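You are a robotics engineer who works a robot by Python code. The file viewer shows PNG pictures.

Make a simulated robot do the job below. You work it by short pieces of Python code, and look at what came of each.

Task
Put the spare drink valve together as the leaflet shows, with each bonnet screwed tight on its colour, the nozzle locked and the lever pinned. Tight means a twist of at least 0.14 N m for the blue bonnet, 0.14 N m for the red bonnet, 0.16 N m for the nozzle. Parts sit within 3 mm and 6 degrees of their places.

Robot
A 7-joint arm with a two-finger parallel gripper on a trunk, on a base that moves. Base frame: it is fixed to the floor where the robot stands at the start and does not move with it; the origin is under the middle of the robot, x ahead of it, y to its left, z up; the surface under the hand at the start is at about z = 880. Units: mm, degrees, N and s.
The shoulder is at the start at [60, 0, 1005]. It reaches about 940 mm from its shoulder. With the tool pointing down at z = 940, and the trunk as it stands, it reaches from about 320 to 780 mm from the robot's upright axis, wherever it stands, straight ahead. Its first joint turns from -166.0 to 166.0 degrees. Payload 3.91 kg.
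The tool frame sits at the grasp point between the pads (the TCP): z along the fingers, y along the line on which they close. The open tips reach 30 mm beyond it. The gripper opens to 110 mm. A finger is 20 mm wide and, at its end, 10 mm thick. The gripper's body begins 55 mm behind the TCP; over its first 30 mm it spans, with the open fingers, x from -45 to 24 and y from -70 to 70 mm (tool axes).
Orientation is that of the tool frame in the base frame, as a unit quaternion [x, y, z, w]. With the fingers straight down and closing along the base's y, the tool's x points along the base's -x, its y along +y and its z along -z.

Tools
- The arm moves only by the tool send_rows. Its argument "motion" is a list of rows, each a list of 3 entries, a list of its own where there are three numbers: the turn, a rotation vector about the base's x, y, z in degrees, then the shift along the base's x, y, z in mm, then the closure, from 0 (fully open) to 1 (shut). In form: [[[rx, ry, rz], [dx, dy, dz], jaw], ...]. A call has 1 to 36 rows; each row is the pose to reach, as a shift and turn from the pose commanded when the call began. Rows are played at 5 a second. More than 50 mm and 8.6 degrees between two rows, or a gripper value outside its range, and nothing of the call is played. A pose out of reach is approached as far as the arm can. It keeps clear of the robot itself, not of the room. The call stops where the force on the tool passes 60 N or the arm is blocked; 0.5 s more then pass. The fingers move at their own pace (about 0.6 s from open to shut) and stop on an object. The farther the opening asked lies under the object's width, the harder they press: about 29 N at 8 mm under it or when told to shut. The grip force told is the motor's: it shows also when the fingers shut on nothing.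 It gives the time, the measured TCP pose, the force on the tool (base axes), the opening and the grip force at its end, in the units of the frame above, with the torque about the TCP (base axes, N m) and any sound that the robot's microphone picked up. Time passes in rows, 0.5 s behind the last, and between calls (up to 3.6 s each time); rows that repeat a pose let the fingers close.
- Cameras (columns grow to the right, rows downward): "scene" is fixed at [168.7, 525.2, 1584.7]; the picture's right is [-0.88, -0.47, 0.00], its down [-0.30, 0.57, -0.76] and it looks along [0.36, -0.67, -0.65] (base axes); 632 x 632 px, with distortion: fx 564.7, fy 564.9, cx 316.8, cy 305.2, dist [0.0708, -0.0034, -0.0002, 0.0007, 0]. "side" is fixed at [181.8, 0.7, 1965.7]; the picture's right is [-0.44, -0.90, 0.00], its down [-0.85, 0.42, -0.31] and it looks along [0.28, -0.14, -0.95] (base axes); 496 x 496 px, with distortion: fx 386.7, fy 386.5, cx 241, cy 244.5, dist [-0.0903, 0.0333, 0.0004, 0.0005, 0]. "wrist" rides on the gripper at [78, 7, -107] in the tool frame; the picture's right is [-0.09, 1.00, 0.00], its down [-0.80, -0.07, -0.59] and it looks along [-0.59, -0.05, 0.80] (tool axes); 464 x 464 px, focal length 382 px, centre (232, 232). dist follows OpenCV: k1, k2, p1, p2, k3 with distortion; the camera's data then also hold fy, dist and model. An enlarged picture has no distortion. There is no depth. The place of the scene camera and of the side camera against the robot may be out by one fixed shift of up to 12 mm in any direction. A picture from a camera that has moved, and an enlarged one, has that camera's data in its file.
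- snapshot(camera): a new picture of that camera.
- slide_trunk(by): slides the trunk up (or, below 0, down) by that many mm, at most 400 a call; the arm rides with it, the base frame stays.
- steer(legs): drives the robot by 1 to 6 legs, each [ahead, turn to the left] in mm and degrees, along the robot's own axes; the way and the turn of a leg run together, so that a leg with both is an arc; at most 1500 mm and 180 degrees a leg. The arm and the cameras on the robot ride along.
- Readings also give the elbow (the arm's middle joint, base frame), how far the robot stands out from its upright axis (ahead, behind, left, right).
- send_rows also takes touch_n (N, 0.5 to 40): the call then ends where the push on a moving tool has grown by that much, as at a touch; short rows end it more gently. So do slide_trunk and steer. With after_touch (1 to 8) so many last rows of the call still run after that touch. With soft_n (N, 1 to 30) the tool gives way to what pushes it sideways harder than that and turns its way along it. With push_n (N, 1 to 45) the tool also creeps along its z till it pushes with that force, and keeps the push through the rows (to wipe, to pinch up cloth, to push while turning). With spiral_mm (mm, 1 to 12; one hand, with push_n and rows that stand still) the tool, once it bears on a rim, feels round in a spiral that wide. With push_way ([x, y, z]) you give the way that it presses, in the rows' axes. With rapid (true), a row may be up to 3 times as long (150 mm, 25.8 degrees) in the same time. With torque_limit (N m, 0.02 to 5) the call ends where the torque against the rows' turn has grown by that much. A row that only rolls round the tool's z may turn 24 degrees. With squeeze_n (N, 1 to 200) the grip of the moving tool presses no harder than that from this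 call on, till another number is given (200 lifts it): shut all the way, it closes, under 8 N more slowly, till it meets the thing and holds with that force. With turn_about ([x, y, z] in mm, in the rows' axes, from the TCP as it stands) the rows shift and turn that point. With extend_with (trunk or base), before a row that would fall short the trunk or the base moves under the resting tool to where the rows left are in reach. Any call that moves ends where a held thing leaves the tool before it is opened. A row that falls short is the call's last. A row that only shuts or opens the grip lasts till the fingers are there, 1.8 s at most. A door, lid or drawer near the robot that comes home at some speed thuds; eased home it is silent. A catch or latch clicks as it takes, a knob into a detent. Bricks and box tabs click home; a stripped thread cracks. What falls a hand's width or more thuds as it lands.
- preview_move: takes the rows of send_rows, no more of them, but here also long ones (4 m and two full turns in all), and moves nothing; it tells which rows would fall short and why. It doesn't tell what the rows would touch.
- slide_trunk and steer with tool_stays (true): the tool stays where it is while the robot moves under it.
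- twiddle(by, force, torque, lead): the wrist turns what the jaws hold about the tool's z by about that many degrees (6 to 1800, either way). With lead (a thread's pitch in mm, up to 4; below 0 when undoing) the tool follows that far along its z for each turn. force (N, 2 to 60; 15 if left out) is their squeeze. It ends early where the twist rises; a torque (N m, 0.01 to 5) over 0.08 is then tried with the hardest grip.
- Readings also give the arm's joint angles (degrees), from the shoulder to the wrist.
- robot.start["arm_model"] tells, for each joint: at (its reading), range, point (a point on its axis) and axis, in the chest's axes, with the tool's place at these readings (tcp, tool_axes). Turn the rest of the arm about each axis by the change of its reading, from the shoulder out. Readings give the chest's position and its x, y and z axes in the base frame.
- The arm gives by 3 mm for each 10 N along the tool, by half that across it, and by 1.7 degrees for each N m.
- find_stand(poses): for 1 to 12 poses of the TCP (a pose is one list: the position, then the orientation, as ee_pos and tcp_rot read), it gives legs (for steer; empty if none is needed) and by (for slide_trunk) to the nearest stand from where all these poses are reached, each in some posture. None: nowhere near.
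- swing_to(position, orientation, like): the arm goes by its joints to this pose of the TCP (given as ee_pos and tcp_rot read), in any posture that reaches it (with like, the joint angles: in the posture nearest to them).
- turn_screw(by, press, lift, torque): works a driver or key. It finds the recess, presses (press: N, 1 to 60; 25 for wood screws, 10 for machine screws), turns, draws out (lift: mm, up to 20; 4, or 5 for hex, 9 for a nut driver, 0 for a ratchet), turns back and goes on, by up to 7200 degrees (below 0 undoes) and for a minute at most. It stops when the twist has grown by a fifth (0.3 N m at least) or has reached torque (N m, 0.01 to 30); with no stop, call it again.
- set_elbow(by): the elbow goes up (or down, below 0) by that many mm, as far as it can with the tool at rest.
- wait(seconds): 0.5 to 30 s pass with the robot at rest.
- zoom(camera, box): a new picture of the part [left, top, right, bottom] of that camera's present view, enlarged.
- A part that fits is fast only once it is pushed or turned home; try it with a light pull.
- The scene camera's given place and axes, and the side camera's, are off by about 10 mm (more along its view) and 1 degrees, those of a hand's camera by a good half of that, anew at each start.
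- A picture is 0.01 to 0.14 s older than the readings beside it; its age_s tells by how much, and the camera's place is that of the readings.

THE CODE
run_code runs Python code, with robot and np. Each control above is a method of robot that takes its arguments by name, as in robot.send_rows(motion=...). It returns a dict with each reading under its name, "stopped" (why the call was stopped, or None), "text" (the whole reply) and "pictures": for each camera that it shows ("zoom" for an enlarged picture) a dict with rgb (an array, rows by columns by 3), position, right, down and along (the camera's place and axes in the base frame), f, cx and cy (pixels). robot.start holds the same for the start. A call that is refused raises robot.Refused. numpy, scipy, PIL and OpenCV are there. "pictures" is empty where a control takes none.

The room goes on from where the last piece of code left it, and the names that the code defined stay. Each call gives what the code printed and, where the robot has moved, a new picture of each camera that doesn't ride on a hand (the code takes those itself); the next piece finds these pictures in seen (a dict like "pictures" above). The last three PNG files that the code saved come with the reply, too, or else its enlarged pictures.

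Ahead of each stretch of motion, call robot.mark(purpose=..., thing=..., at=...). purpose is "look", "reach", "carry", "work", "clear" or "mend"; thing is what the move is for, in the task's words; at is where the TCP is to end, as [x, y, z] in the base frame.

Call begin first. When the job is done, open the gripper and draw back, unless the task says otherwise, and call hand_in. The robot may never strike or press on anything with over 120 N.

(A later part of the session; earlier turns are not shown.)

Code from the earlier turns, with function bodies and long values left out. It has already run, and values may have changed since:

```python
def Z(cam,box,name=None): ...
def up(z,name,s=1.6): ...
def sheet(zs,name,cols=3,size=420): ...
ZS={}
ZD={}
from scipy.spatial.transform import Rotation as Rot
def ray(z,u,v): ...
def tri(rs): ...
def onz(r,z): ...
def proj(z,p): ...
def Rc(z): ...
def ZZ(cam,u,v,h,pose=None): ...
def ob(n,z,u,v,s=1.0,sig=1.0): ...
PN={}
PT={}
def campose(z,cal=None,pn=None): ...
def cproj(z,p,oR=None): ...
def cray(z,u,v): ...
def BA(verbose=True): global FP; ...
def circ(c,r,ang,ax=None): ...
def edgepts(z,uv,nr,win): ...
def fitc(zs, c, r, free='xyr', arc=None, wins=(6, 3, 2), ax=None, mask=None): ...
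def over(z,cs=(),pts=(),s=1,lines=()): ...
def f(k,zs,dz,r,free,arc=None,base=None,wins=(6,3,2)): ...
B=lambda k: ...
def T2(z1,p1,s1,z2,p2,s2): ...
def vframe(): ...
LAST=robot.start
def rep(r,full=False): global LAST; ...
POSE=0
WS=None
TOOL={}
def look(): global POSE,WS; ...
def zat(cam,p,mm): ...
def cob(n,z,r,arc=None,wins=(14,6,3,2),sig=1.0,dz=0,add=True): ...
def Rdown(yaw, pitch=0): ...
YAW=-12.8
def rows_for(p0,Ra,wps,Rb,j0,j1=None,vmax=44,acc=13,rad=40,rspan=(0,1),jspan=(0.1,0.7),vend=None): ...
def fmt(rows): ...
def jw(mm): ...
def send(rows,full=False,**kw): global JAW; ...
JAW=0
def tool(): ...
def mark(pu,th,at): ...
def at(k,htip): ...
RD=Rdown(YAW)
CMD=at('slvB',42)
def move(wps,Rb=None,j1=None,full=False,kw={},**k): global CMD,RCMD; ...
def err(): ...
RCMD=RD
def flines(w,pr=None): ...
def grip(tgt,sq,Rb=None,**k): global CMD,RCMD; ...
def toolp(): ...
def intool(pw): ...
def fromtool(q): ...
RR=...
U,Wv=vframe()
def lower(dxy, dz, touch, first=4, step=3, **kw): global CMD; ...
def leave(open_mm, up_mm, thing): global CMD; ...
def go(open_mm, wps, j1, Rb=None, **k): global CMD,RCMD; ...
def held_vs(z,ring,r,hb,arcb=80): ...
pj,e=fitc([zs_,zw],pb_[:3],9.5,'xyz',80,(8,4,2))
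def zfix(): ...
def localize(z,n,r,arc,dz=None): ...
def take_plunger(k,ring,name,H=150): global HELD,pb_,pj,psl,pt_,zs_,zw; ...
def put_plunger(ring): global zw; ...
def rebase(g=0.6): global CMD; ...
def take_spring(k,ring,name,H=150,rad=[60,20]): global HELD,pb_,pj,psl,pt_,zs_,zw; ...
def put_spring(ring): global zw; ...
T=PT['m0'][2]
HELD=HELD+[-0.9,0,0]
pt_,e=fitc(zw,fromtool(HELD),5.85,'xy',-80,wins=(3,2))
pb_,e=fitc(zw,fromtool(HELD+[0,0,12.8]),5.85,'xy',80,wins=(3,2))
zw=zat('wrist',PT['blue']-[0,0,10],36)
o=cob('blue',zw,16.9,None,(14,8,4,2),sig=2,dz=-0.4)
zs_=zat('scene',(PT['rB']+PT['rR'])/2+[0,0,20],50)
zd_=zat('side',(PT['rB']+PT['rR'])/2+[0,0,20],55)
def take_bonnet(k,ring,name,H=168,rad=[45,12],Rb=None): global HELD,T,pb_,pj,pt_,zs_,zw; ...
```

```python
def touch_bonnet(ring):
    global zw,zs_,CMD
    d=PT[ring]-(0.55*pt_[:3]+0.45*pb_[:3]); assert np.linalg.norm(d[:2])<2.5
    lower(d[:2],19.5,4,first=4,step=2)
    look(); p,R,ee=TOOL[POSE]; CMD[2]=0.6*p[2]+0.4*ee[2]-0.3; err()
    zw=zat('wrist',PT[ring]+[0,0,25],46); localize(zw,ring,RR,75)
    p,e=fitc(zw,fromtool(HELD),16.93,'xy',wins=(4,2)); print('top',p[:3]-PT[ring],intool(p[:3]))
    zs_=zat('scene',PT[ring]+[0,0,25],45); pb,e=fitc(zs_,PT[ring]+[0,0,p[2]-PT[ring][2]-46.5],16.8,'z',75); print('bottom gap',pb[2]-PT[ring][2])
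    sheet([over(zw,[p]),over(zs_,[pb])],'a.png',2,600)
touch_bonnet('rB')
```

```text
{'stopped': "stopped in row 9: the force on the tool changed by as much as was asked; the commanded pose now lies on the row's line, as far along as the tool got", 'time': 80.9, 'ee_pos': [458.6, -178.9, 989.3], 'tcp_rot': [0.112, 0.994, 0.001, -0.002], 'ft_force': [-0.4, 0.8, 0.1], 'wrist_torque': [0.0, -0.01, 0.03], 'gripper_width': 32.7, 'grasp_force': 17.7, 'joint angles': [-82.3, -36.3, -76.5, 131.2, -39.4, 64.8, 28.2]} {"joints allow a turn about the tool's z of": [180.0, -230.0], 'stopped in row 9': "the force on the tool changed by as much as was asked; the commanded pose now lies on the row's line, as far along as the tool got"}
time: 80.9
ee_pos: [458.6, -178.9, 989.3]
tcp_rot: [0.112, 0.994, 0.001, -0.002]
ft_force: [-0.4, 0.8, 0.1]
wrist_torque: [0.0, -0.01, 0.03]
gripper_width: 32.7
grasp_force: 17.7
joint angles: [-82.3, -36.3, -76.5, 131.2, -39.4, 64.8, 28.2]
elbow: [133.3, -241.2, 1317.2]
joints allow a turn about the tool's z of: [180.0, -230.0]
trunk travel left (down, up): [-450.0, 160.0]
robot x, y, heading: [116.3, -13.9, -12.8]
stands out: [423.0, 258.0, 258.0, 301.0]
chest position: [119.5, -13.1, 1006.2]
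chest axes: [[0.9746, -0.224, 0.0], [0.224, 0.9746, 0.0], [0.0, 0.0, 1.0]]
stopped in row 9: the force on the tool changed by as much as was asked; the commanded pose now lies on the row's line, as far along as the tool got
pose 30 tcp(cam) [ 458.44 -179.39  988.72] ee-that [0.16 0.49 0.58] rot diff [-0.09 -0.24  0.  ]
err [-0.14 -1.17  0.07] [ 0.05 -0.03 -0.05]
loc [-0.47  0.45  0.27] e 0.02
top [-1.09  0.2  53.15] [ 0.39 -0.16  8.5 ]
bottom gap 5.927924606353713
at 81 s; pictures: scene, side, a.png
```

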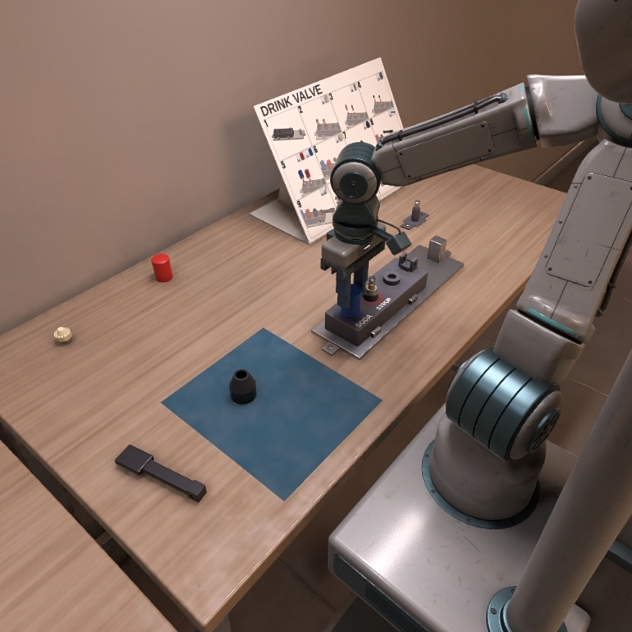

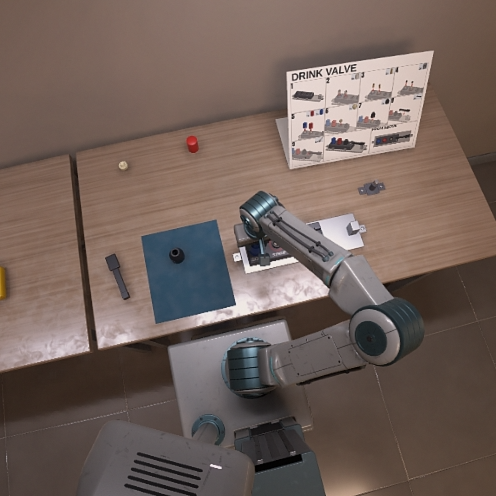

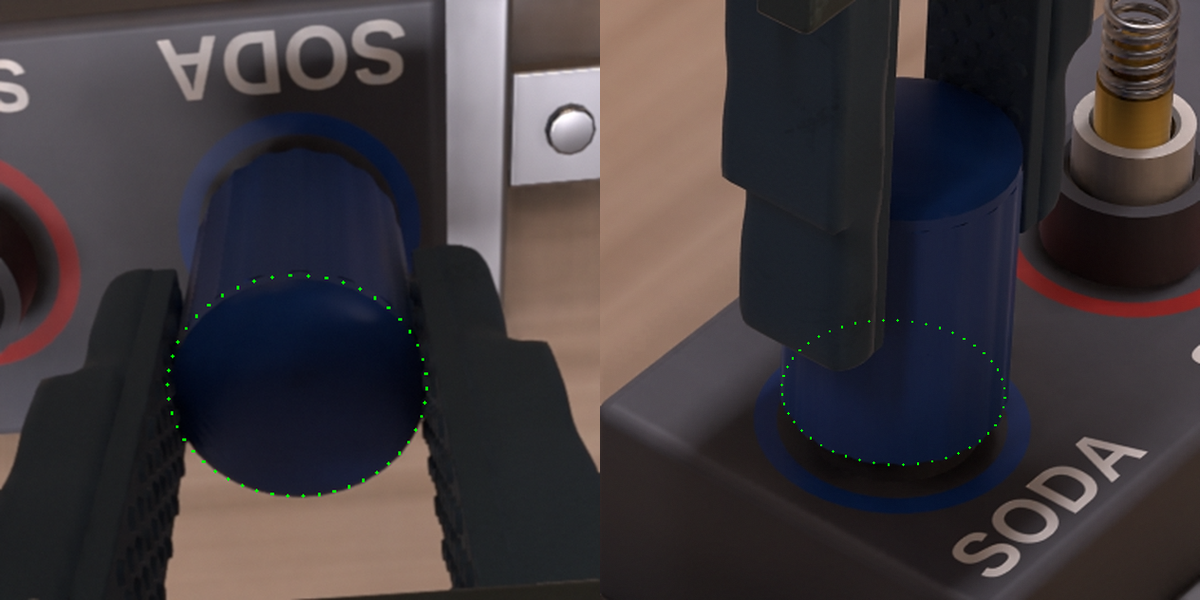

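```python
mark('work','blue bonnet',CMD-[0,0,6])
rep(robot.twiddle(by=360,force=15,torque=0.2,lead=3),True)
def gap(ring,g0,r=16.8,arc=75):
    global zs_
    zs_=zat('scene',PT[ring]+[0,0,25],45); pb,e=fitc(zs_,PT[ring]+[0,0,g0],r,'z',arc,(12,6,3)); print('bottom gap',pb[2]-PT[ring][2],e)
    return over(zs_,[pb])
look(); err(); sheet([gap('rB',3),WS],'a.png',2,600)
```

```text
time: 97.8
ee_pos: [459.1, -178.8, 986.4]
tcp_rot: [0.112, 0.994, 0.002, -0.003]
ft_force: [-0.2, 0.2, -0.1]
mean force: [0.32, -0.28, -0.13]
wrist_torque: [0.01, 0.02, 0.02]
gripper_width: 50.8
grasp_force: 0.0
joint angles: [-36.2, -2.4, -50.7, 131.3, -2.3, 50.6, -13.0]
elbow: [196.5, -50.8, 1381.8]
trunk travel left (down, up): [-451.0, 159.0]
robot x, y, heading: [116.3, -13.9, -12.8]
stands out: [422.0, 258.0, 258.0, 258.0]
chest position: [119.5, -13.1, 1006.3]
chest axes: [[0.9746, -0.224, 0.0], [0.224, 0.9746, 0.0], [0.0, 0.0, 1.0]]
fingers rolled: 360.0
strokes: 4
pose 31 tcp(cam) [ 458.33 -178.41  986.07] ee-that [ 0.77 -0.39  0.33] rot diff [-0.02 -0.14 -0.06]
err [-0.25 -0.19 -2.58] [ 0.24  0.18 -0.12]
bottom gap 3.903005117352336 0.4941002149633411
at 98 s; pictures: scene, side, a.png
```

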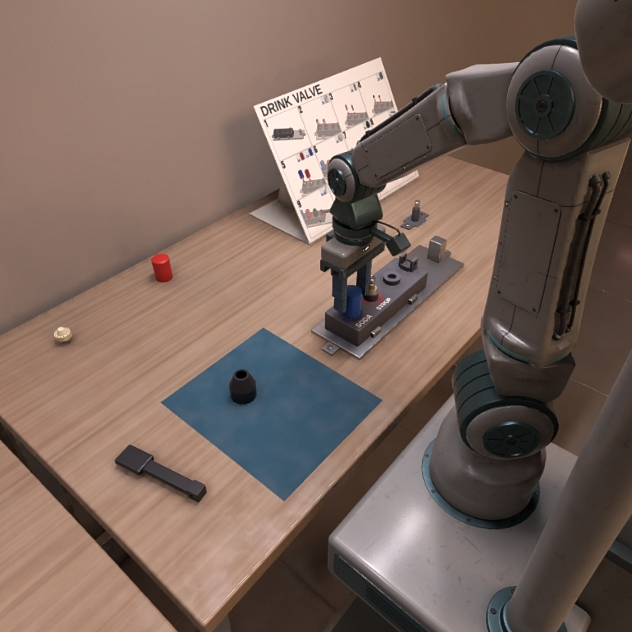

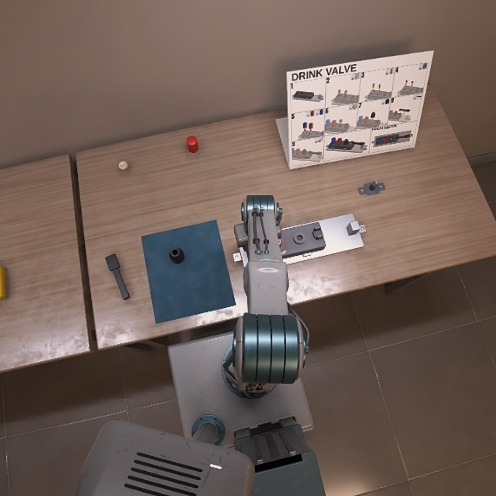

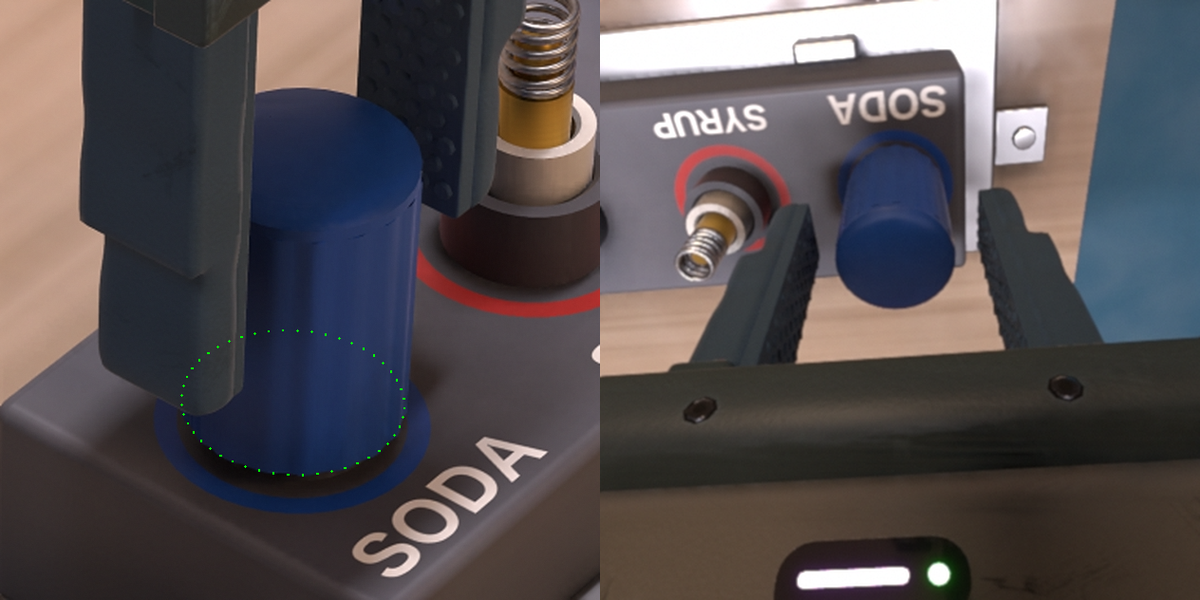

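```python
rep(robot.twiddle(by=1080,force=15,torque=0.2,lead=2),True)
look(); err(); sheet([gap('rB',0.5),WS],'a.png',2,600)
```

```text
time: 132.6
ee_pos: [458.5, -178.8, 982.6]
tcp_rot: [0.056, 0.998, 0.001, -0.008]
ft_force: [0.1, -0.8, -0.4]
mean force: [-0.14, 0.12, 0.28]
wrist_torque: [0.03, 0.01, 0.01]
gripper_width: 50.8
grasp_force: 0.1
joint angles: [-5.3, -0.9, -20.4, 131.3, -0.9, 50.5, -21.1]
elbow: [205.6, -42.4, 1384.7]
trunk travel left (down, up): [-451.0, 159.0]
robot x, y, heading: [116.3, -13.9, -12.8]
stands out: [425.0, 258.0, 258.0, 258.0]
chest position: [119.5, -13.1, 1006.3]
chest axes: [[0.9746, -0.224, 0.0], [0.224, 0.9746, 0.0], [0.0, 0.0, 1.0]]
fingers rolled: 703.0
strokes: 7
stopped: the twist at the wrist rose to the torque asked for
pose 32 tcp(cam) [ 459.04 -178.78  982.64] ee-that [-0.54 -0.02 -0.04] rot diff [ 0.06 -0.    0.06]
err [ 0.46 -0.56 -6.01] [0.28 0.89 6.43]
bottom gap 0.03949228887620393 0.4696202910155401
at 133 s; pictures: scene, side, a.png
```

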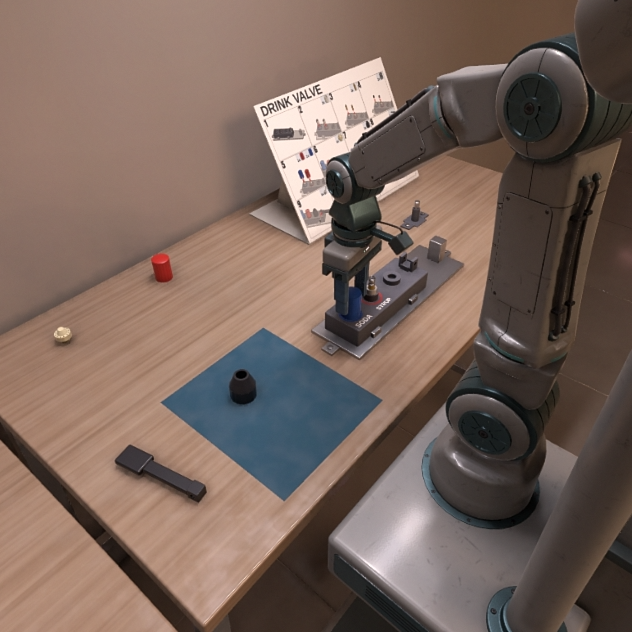

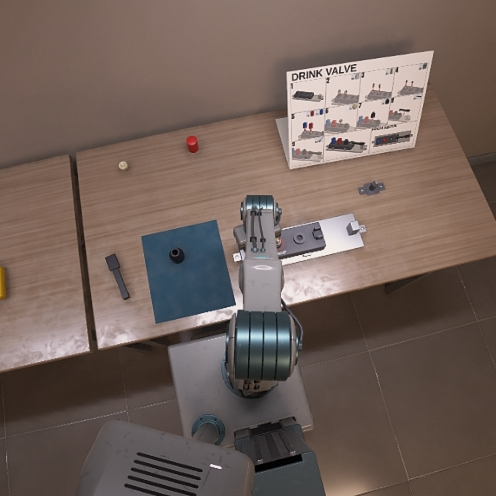

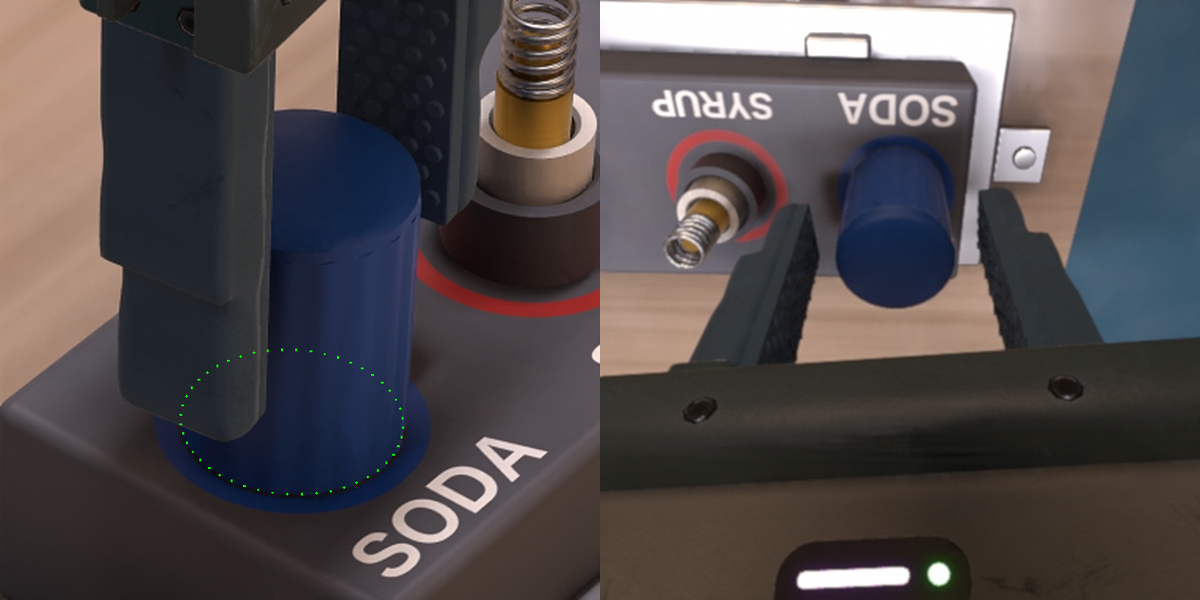

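```python
def resync():
    global CMD,RCMD,JAW
    p,R,ee=TOOL[POSE]; CMD=0.65*toolp()[0]+0.35*ee
    R2=Rot.from_quat(LAST['tcp_rot']).as_matrix(); dv=Rot.from_matrix(R2@R.T).as_rotvec()
    RCMD=Rot.from_rotvec(0.3*dv).as_matrix()@R; JAW=jw(LAST['gripper_width'])
resync()
z=ZD['red']; e=[onz(cray(z,u*496/420,v*496/420),T) for u,v in[(0,76),(370,2)]]
print(e,[ (x-PT['red'])@Wv for x in e],[(x-PT['dif'])@Wv for x in e])
z1=Z('scene',[0,130,260,390]); z2=Z('side',[40,40,260,260]); sheet([z1,z2],'a.png',2,640)
```

```text
[array([ 950.88, -123.34,  879.34]), array([ 924.01, -240.22,  879.34])] [np.float64(80.26664484285058), np.float64(79.65954948568726)] [np.float64(97.54958410504982), np.float64(96.94248874788649)]
at 133 s; pictures: a.png
```

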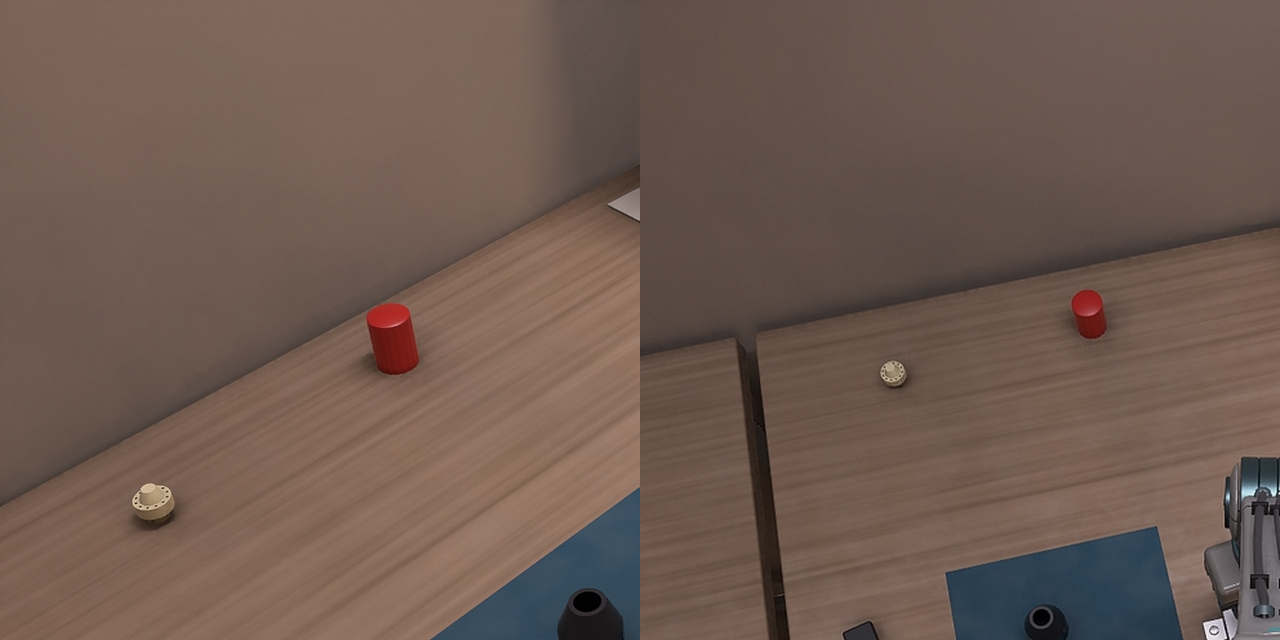

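```python
wps=[np.r_[CMD[:2],T+160],at('red',74)-25*Wv,at('red',56)]
r=robot.preview_move(motion=fmt(rows_for(CMD,RCMD,wps,RD,JAW,rad=[22,25],rspan=(0.15,0.8)))); print(r['text'])
assert 'every row' in r['text']
mark('reach','red bonnet',at('red',25))
go(50.8,wps,50.8,RD,rad=[22,25],rspan=(0.15,0.8))
look(); err()
zw=zat('wrist',PT['red']-[0,0,10],36); o=cob('red',zw,16.9,None,(18,8,4,2),sig=2,dz=-0.2)
sheet([o,WS],'b.png',2,500)
```

```text
every row is in reach
{'stopped': None, 'time': 135.8, 'ee_pos': [860.9, -158.3, 963.8], 'tcp_rot': [0.108, 0.994, 0.001, -0.001], 'ft_force': [-0.4, 0.2, 0.2], 'wrist_torque': [-0.02, 0.03, -0.01], 'gripper_width': 50.8, 'grasp_force': 0.1, 'joint angles': [-5.6, 58.8, -11.6, 38.0, 10.1, 83.9, -2.1]} {"joints allow a turn about the tool's z of": [180.0, -180.0]}
pose 33 tcp(cam) [ 859.6  -157.98  964.94] ee-that [ 1.3  -0.32 -1.14] rot diff [ 0.09 -0.04  0.08]
err [-1.11  0.52 -0.4 ] [0.21 0.06 0.48]
red shift [-0.45  1.  ] e 0.26
at 136 s; pictures: scene, side, b.png
```

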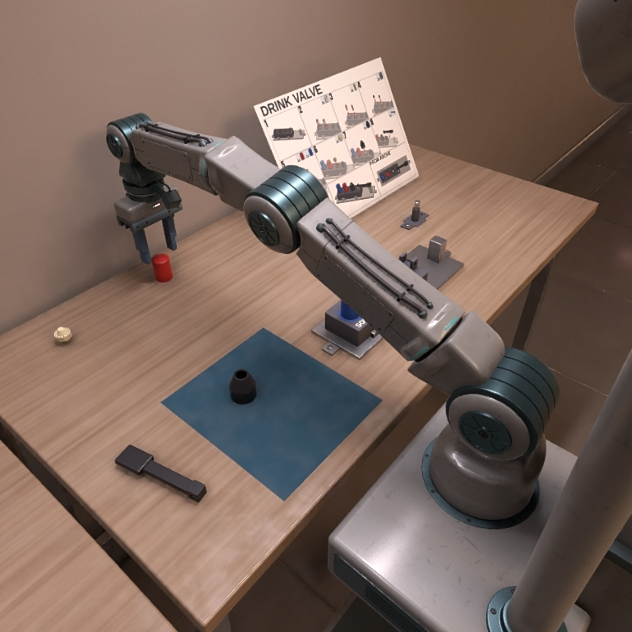

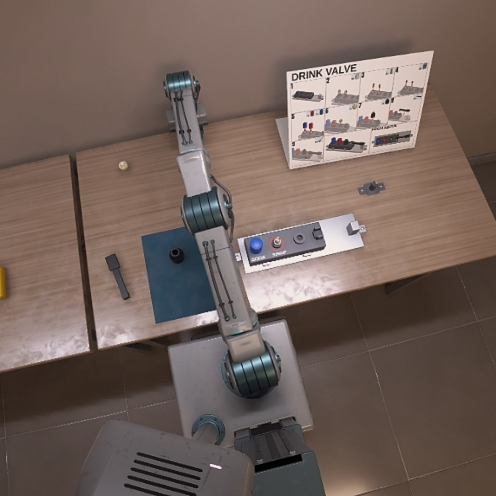

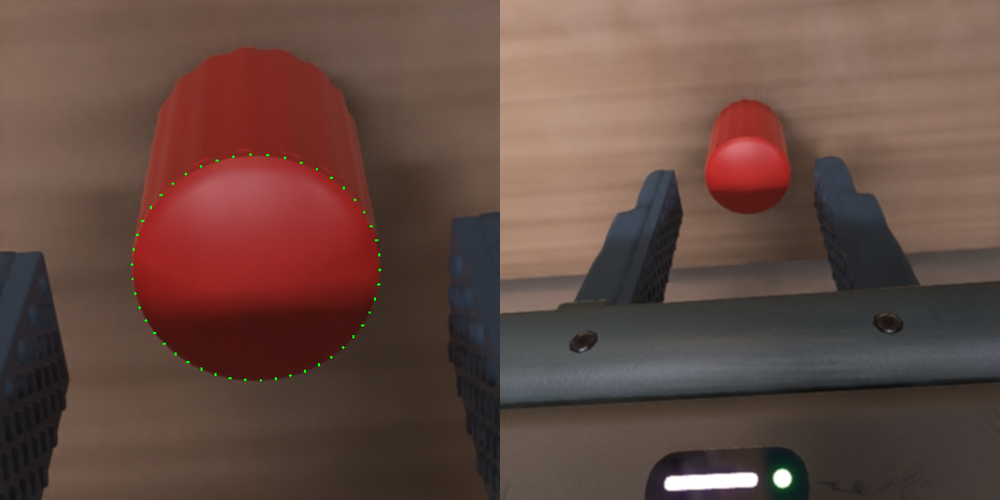

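```python
def take_bonnet(k,ring,name,H0=95,H=174,rad=[25,12],Rb=None):
    global HELD,zw,zs_,pt_,pb_,pj,T
    BA(False); T=PT['m0'][2]; print(PN[POSE],PT[k],T,toolp()[0],CMD); rebase(0.6)
    want=np.r_[PT[k][:2],T+55]
    grip(CMD+want-toolp()[0],20,RD)
    look(); err(); PN[POSE]=np.r_[want-tool()[0],0,0,0]
    zw=zat('wrist',PT[k]-[0,0,10],36); p,e=fitc(zw,np.r_[PT[k][:2],T+46.5],16.93,'xy',wins=(12,6,3,2)); HELD=intool(p[:3]); print(HELD,e); o0=over(zw,[p])
    up(o0,'a.png',1)
    assert 29<LAST['gripper_width']<36
    Rb=RCMD if Rb is None else Rb
    tgt=PT[ring]+[0,0,20+46.5]-Rb@HELD
    mark('carry',name,tgt-[0,0,14])
    move([np.r_[CMD[:2],T+H0],np.r_[tgt[:2],T+H],tgt],Rb,rad=rad,vmax=40,acc=7,rspan=(0.1,0.8))
    look(); err()
    zw=zat('wrist',PT[ring]+[0,0,30],46); localize(zw,ring,RR,75)
    pt_,e=fitc(zw,fromtool(HELD),16.93,'xy',wins=(4,2)); pb_,e=fitc(zw,fromtool(HELD+[0,0,46.5]),16.8,'xy',70,wins=(5,3,2)); print('in tool',intool(pt_[:3]),intool(pb_[:3]))
    zs_=zat('scene',PT[ring]+[0,0,30],48); print(PT[ring]-pt_[:3],PT[ring]-pb_[:3])
    sheet([o0,over(zw,[pt_,pb_,np.r_[PT[ring],RR]]),over(zs_,[pb_,pt_])],'a.png',3,500)
RCMD=Rot.from_rotvec(np.radians([0.12,0,0.45])).as_matrix()@RD
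take_bonnet('red','rR','red bonnet')
```

```text
[ 0.08 -0.41  0.1  -0.01 -0.   -0.  ] [ 860.37 -158.04  926.17] 879.3343819237567 [ 859.69 -158.41  965.04] [ 860.72 -158.5   965.34]
{'stopped': None, 'time': 138.1, 'ee_pos': [861.5, -158.6, 934.4], 'tcp_rot': [0.112, 0.994, -0.001, 0.001], 'ft_force': [0.2, -0.3, -0.1], 'wrist_torque': [0.01, 0.02, 0.0], 'gripper_width': 33.0, 'grasp_force': 18.7, 'joint angles': [-6.1, 59.3, -11.6, 41.8, 10.0, 79.5, -1.8]} {"joints allow a turn about the tool's z of": [180.0, -180.0]}
pose 34 tcp(cam) [ 862.28 -158.79  935.92] ee-that [-0.78  0.19 -1.52] rot diff [ 0.03 -0.12 -0.02]
err [ 1.28 -0.73  1.7 ] [-0.09 -0.22 -0.08]
[ 1.18 -0.17  8.5 ] 0.4368680157370853
{'stopped': None, 'time': 142.2, 'ee_pos': [447.2, -237.2, 1001.4], 'tcp_rot': [0.112, 0.994, -0.001, 0.001], 'ft_force': [0.0, -0.3, -1.1], 'wrist_torque': [0.02, -0.04, 0.03], 'gripper_width': 33.0, 'grasp_force': 19.4, 'joint angles': [2.3, 0.1, -22.8, 126.4, -0.1, 53.5, -25.1]} {"joints allow a turn about the tool's z of": [190.0, -140.0]}
pose 35 tcp(cam) [ 447.37 -238.08 1002.06] ee-that [-0.17  0.88 -0.66] rot diff [-0.01 -0.06 -0.03]
err [ 0.76 -0.29 -0.27] [-0.14 -0.16 -0.09]
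loc [-0.33  0.16  0.  ] e 0.03
in tool [ 1.25 -0.11  8.5 ] [ 0.96  0.14 55.  ]
[ -0.4    0.08 -66.23] [ -0.86   0.01 -19.73]
at 142 s; pictures: scene, side, a.png
```

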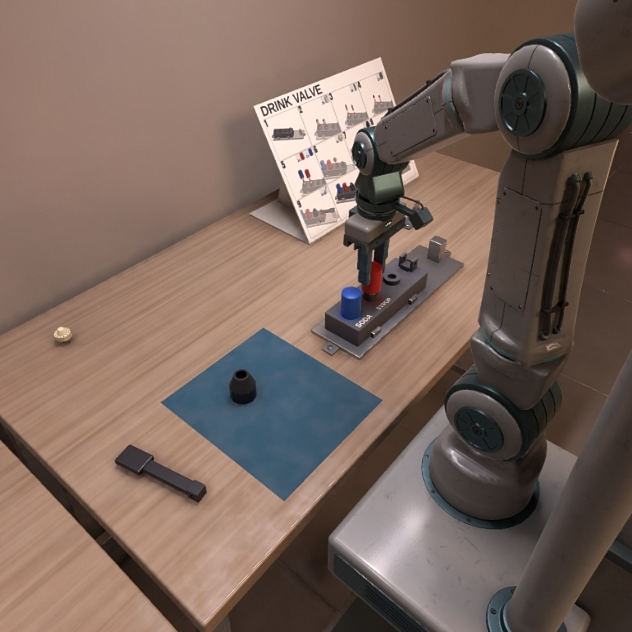

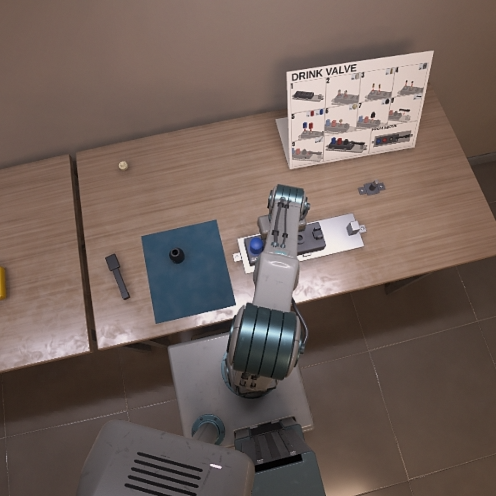

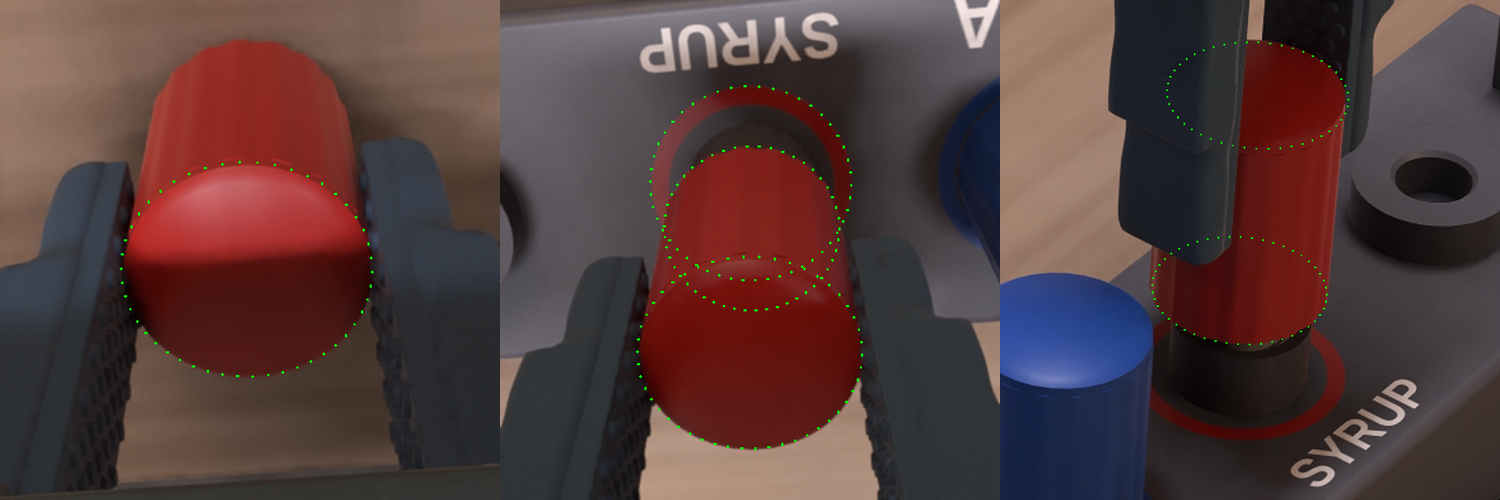

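```python
touch_bonnet('rR')
pj,e=fitc([zw,zs_],fromtool(HELD),16.93,'xyz',None,(5,3,2)); print(pj[:3]-PT['rR'],intool(pj[:3]))
p,e=fitc(zw,fromtool(HELD),16.93,'xyz',None,(4,2)); print(intool(p[:3]))
```

```text
{'stopped': "stopped in row 10: the force on the tool changed by as much as was asked; the commanded pose now lies on the row's line, as far along as the tool got", 'time': 144.6, 'ee_pos': [445.7, -237.4, 990.2], 'tcp_rot': [0.112, 0.994, -0.001, 0.001], 'ft_force': [0.4, -0.6, -0.6], 'wrist_torque': [0.03, 0.02, 0.02], 'gripper_width': 33.0, 'grasp_force': 19.1, 'joint angles': [2.5, 1.1, -22.9, 127.8, 0.5, 51.1, -25.8]} {"joints allow a turn about the tool's z of": [190.0, -140.0], 'stopped in row 10': "the force on the tool changed by as much as was asked; the commanded pose now lies on the row's line, as far along as the tool got"}
time: 144.6
ee_pos: [445.7, -237.4, 990.2]
tcp_rot: [0.112, 0.994, -0.001, 0.001]
ft_force: [0.4, -0.6, -0.6]
wrist_torque: [0.03, 0.02, 0.02]
gripper_width: 33.0
grasp_force: 19.1
joint angles: [2.5, 1.1, -22.9, 127.8, 0.5, 51.1, -25.8]
elbow: [216.9, -52.9, 1384.4]
joints allow a turn about the tool's z of: [190.0, -140.0]
trunk travel left (down, up): [-450.0, 160.0]
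robot x, y, heading: [116.3, -13.9, -12.8]
stands out: [426.0, 258.0, 258.0, 258.0]
chest position: [119.6, -13.1, 1005.7]
chest axes: [[0.9746, -0.224, 0.0], [0.224, 0.9746, 0.0], [0.0, 0.0, 1.0]]
stopped in row 10: the force on the tool changed by as much as was asked; the commanded pose now lies on the row's line, as far along as the tool got
pose 36 tcp(cam) [ 446.29 -237.73  989.02] ee-that [-0.59  0.33  1.18] rot diff [ 0.11 -0.07 -0.01]
err [ 0.3   0.01 -0.17] [-0.02 -0.17 -0.07]
loc [-0.84  0.13  0.52] e 0.00
top [-1.29  0.33 53.72] [ 1.36 -0.07  8.49]
bottom gap 5.94872812251117
[-0.47  0.04 52.79] [ 0.51 -0.17  9.42]
[ 0.14 -0.13 10.1 ]
at 145 s; pictures: scene, side, a.png
```

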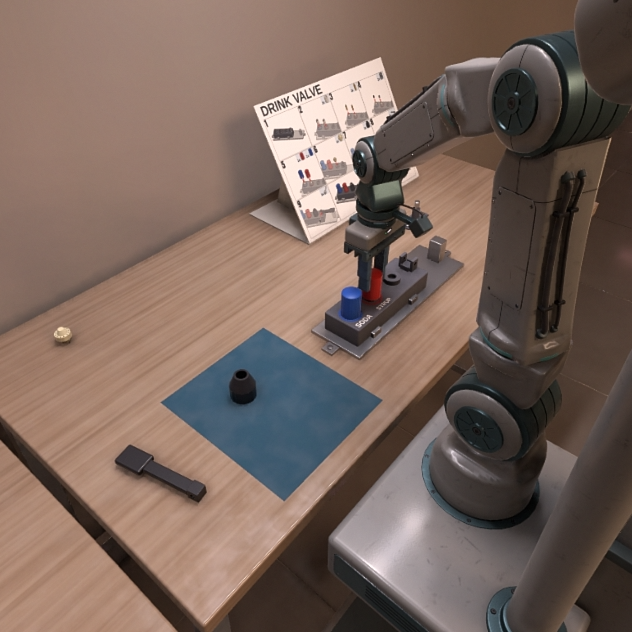

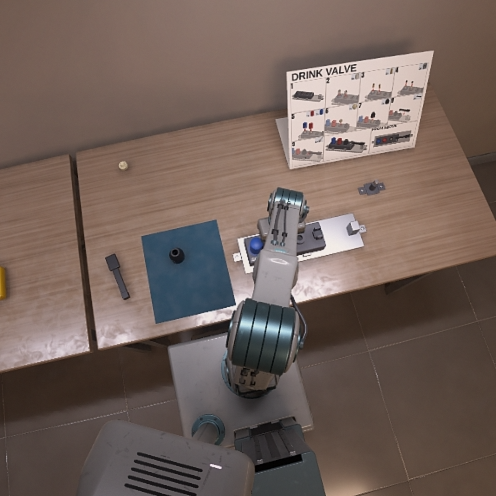

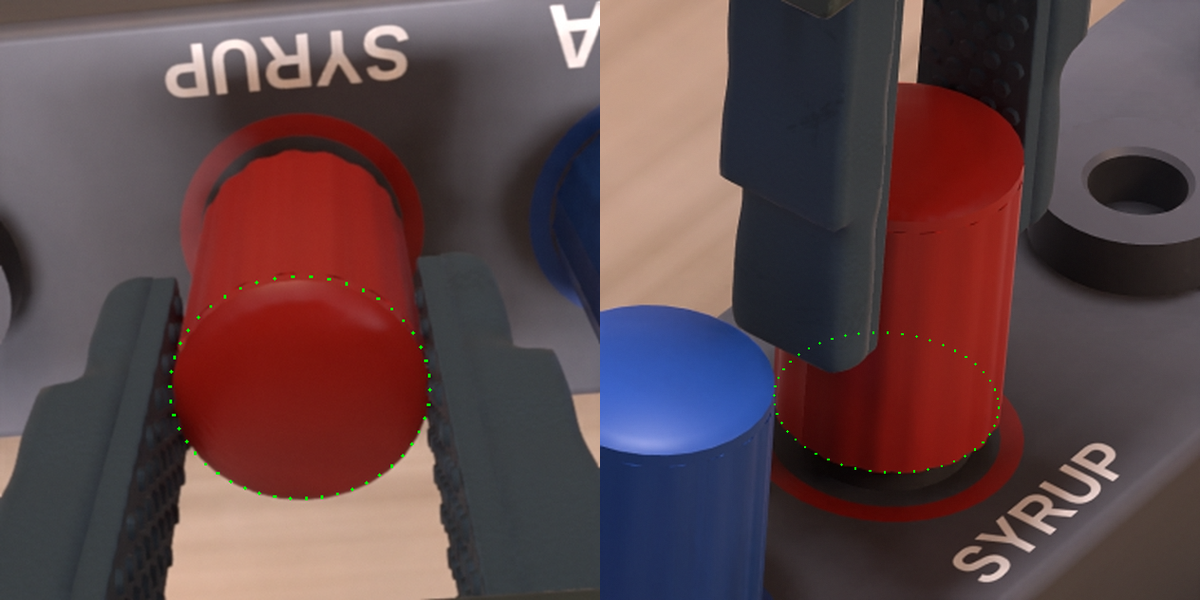

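```python
mark('work','red bonnet',CMD-[0,0,6])
rep(robot.twiddle(by=1440,force=15,torque=0.2,lead=2),True)
look(); err(); sheet([gap('rR',0.5),WS],'a.png',2,600)
```

```text
time: 192.9
ee_pos: [445.3, -237.5, 983.1]
tcp_rot: [0.195, 0.981, 0.0, 0.005]
ft_force: [0.4, 1.1, 0.1]
mean force: [-0.11, -0.19, -0.24]
wrist_torque: [0.03, 0.0, -0.01]
gripper_width: 51.2
grasp_force: 0.1
joint angles: [10.9, 1.4, -14.6, 128.7, 0.7, 49.5, -16.3]
elbow: [215.9, -52.5, 1381.8]
trunk travel left (down, up): [-450.0, 160.0]
robot x, y, heading: [116.3, -13.9, -12.8]
stands out: [424.0, 258.0, 258.0, 258.0]
chest position: [119.5, -13.1, 1005.7]
chest axes: [[0.9746, -0.224, 0.0], [0.224, 0.9746, 0.0], [0.0, 0.0, 1.0]]
fingers rolled: 1073.0
strokes: 9
stopped: the twist at the wrist rose to the torque asked for
pose 37 tcp(cam) [ 445.48 -236.92  983.19] ee-that [-0.18 -0.58 -0.09] rot diff [-0.01 -0.1  -0.07]
err [-0.51  0.82 -6.  ] [-0.07 -0.67 -9.76]
bottom gap 0.020114081716997134 0.5144549323225324
at 193 s; pictures: scene, side, a.png
```

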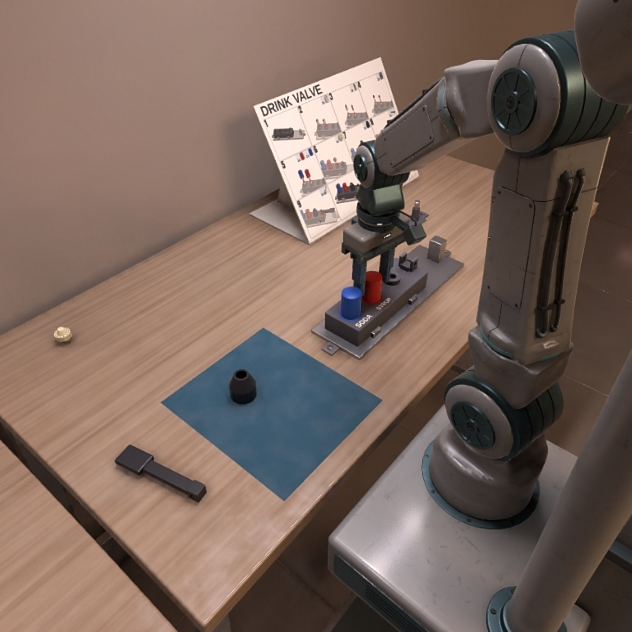

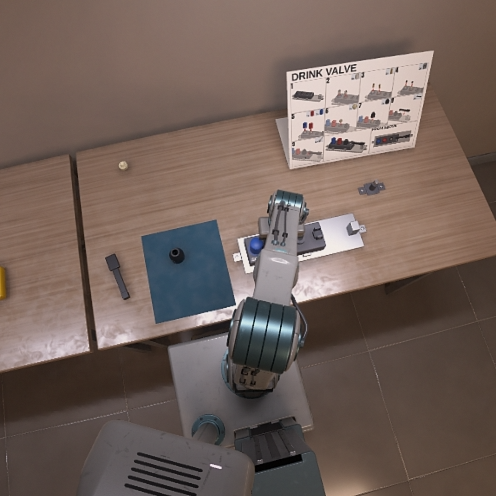

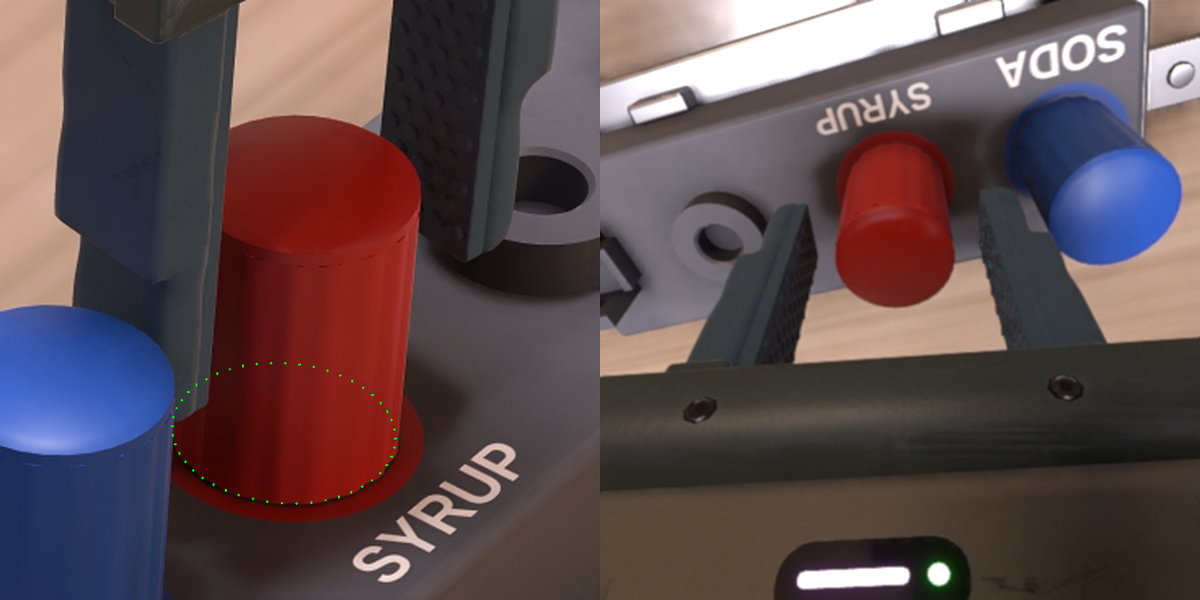

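```python
resync()
p,e=fitc(B('dif'),PT['dif']-[0,0,9],13.05,'xyzr'); print(p,p[2]-T); PT['difd']=p[:3]; RDF=p[3]
for z in B('dif'): cob('difd',z,RDF,None,(3,2),1)
print(fitc(ZS['dif'],PT['difd']-[0,0,9],RDF,'z',70)[0][2]-T)
R10=Rdown(YAW,10)
G=np.r_[PT['difd'][:2],T+15.5]-R10@[0,0,26.5]
wps=[np.r_[CMD[:2],T+160],G+[0,0,50]-10*Wv,G+[0,0,25]]
r=robot.preview_move(motion=fmt(rows_for(CMD,RCMD,wps,R10,JAW,rad=[20,30],rspan=(0.15,0.8)))); print(r['text'])
assert 'every row' in r['text']
mark('reach','diffuser',G)
go(51.2,wps,42,R10,rad=[20,30],rspan=(0.15,0.8),jspan=(0.2,0.6))
look(); err()
zw=zat('wrist',PT['difd'],30); o=cob('difd',zw,RDF,None,(18,8,4,2),sig=1)
sheet([o,WS],'b.png',2,500)
```

```text
[893.33  67.14 898.53  13.03] 19.19264133667889
difd shift [-0.06 -0.01] e 0.04
difd shift [0.17 0.08] e 0.04
9.88628031917915
every row is in reach
{'stopped': None, 'time': 197.0, 'ee_pos': [888.7, 67.2, 946.4], 'tcp_rot': [0.113, 0.99, -0.01, 0.083], 'ft_force': [0.1, -0.2, 0.4], 'wrist_torque': [0.01, 0.02, -0.02], 'gripper_width': 42.2, 'grasp_force': 0.0, 'joint angles': [-21.0, 55.7, 1.4, 47.0, -5.2, 68.3, 23.3]} {"joints allow a turn about the tool's z of": [160.0, -210.0]}
pose 38 tcp(cam) [888.25  66.59 945.56] ee-that [0.45 0.61 0.84] rot diff [-0.   -0.23 -0.02]
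err [-0.59 -1.57 -0.37] [ 0.03  0.18 -0.25]
difd shift [-0.25 -1.28] e 0.35
at 197 s; pictures: scene, side, b.png
```

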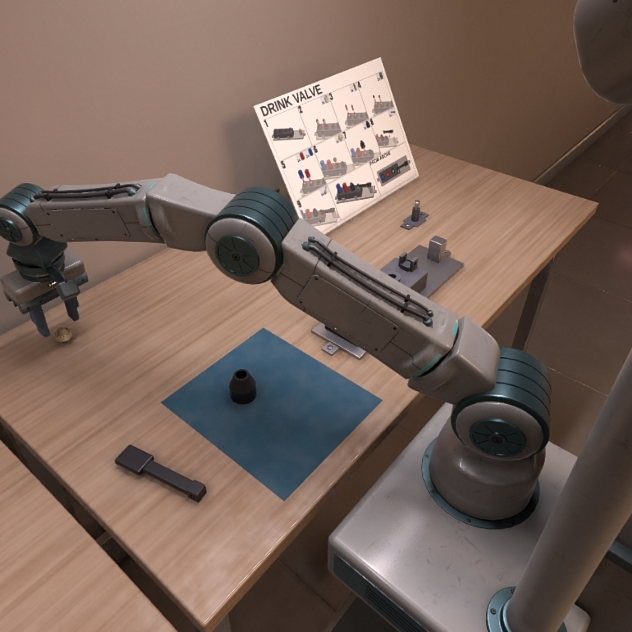

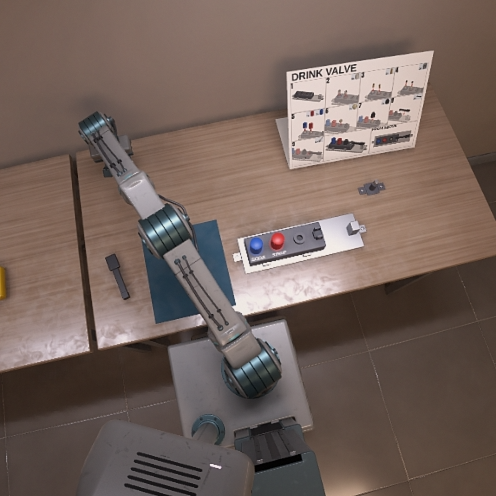

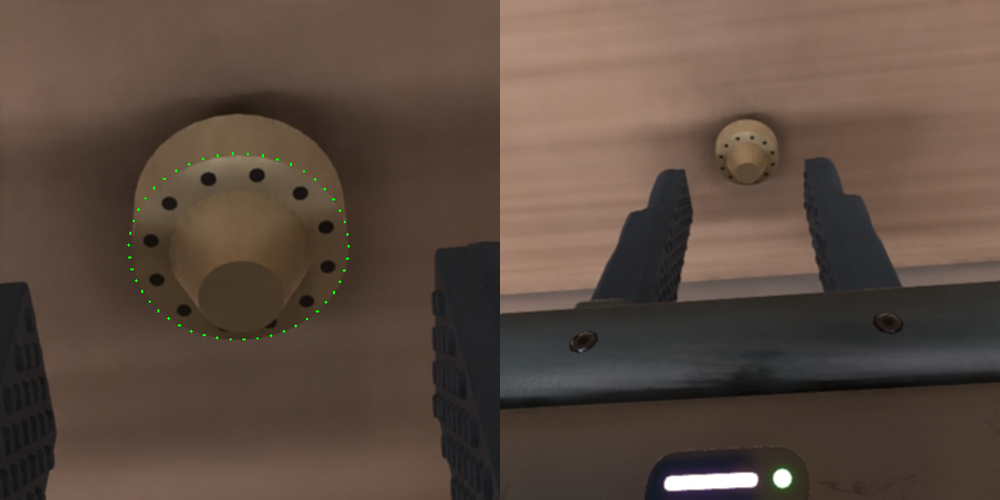

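```python
BA(False); T=PT['m0'][2]; print(PN[POSE],PT['difd'],T,toolp()[0],CMD); rebase(0.6)
want=PT['difd']-[0,0,3.6]-R10@[0,0,26.5]
grip(CMD+want-toolp()[0],15)
look(); err(); PN[POSE]=np.r_[want-tool()[0],0,0,0]; PN[POSE][2]=0.5*(PN[POSE][2]+zfix())
zw=zat('wrist',PT['difd'],30); p,e=fitc(zw,PT['difd'],RDF,'xy',wins=(12,6,3,2)); HELD=intool(p[:3]); print(HELD,e); o0=over(zw,[p]); up(o0,'a.png',1)
assert 22<LAST['gripper_width']<28
tgt=PT['pN']+[0,0,6+19.1]-R10@HELD
mark('carry','diffuser',tgt-[0,0,16])
move([np.r_[CMD[:2],T+85],np.r_[tgt[:2],T+165],tgt],rad=[25,25],acc=10)
look(); err()
zw=zat('wrist',PT['pN']+[0,0,12],32); localize(zw,'pN',16.5,90)
pt_,e=fitc(zw,fromtool(HELD),RDF,'xy',wins=(6,3,2)); pb_,e=fitc(zw,fromtool(HELD)-[0,0,9.2],RDF,'xy',75,wins=(5,3,2)); pc_,e=fitc(zw,fromtool(HELD)+[0,0,9.05],5.02,'xy',wins=(5,3,2))
print(intool(pt_[:3]),PT['pN']-pc_[:3],PT['pN']-pt_[:3],PT['pN']-pb_[:3])
zs_=zat('scene',PT['pN']+[0,0,15],35)
sheet([o0,over(zw,[pt_,pb_,pc_,np.r_[PT['pN'],16.5]]),over(zs_,[pb_,pt_])],'a.png',3,500)
up(over(WS,pts=[PT[k] for k in PT if k[0]=='k'],s=2),'b.png',1)
```

```text
[ 0.12  0.81 -0.05  0.01 -0.    0.01] [893.12  66.77 898.62] 879.4302608210642 [888.38  67.42 945.51] [888.84  68.16 945.93]
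{'stopped': None, 'time': 199.1, 'ee_pos': [891.4, 69.4, 920.8], 'tcp_rot': [0.113, 0.99, -0.01, 0.083], 'ft_force': [-0.3, -0.6, 0.6], 'wrist_torque': [0.02, 0.01, -0.03], 'gripper_width': 24.4, 'grasp_force': 13.4, 'joint angles': [-21.1, 56.8, 1.3, 48.8, -5.2, 65.5, 23.6]} {"joints allow a turn about the tool's z of": [160.0, -210.0]}
pose 39 tcp(cam) [889.41  67.92 922.54] ee-that [ 1.99  1.48 -1.74] rot diff [-0.03 -0.27 -0.04]
err [ 0.54 -0.13  1.09] [ 0.    0.14 -0.27]
[-0.31 -0.01 23.24] 0.4324863504201744
{'stopped': None, 'time': 203.4, 'ee_pos': [426.7, -301.5, 984.1], 'tcp_rot': [0.113, 0.99, -0.01, 0.083], 'ft_force': [0.1, 0.0, 0.1], 'wrist_torque': [0.03, 0.0, 0.01], 'gripper_width': 24.3, 'grasp_force': 14.5, 'joint angles': [21.6, 2.0, -16.9, 128.2, 9.7, 42.5, -45.1]} {"joints allow a turn about the tool's z of": [210.0, -120.0]}
pose 40 tcp(cam) [ 426.07 -300.37  985.2 ] ee-that [ 0.63 -1.13 -1.1 ] rot diff [ 0.01 -0.19 -0.08]
err [-0.53  0.67  0.42] [ 0.05  0.22 -0.31]
loc [-0.59 -0.96 -0.34] e 0.25
[-0.32 -0.02 23.24] [  1.67   0.19 -34.22] [  1.2    0.3  -25.17] [  1.28   0.24 -15.97]
at 203 s; pictures: scene, side, a.png, b.png
```

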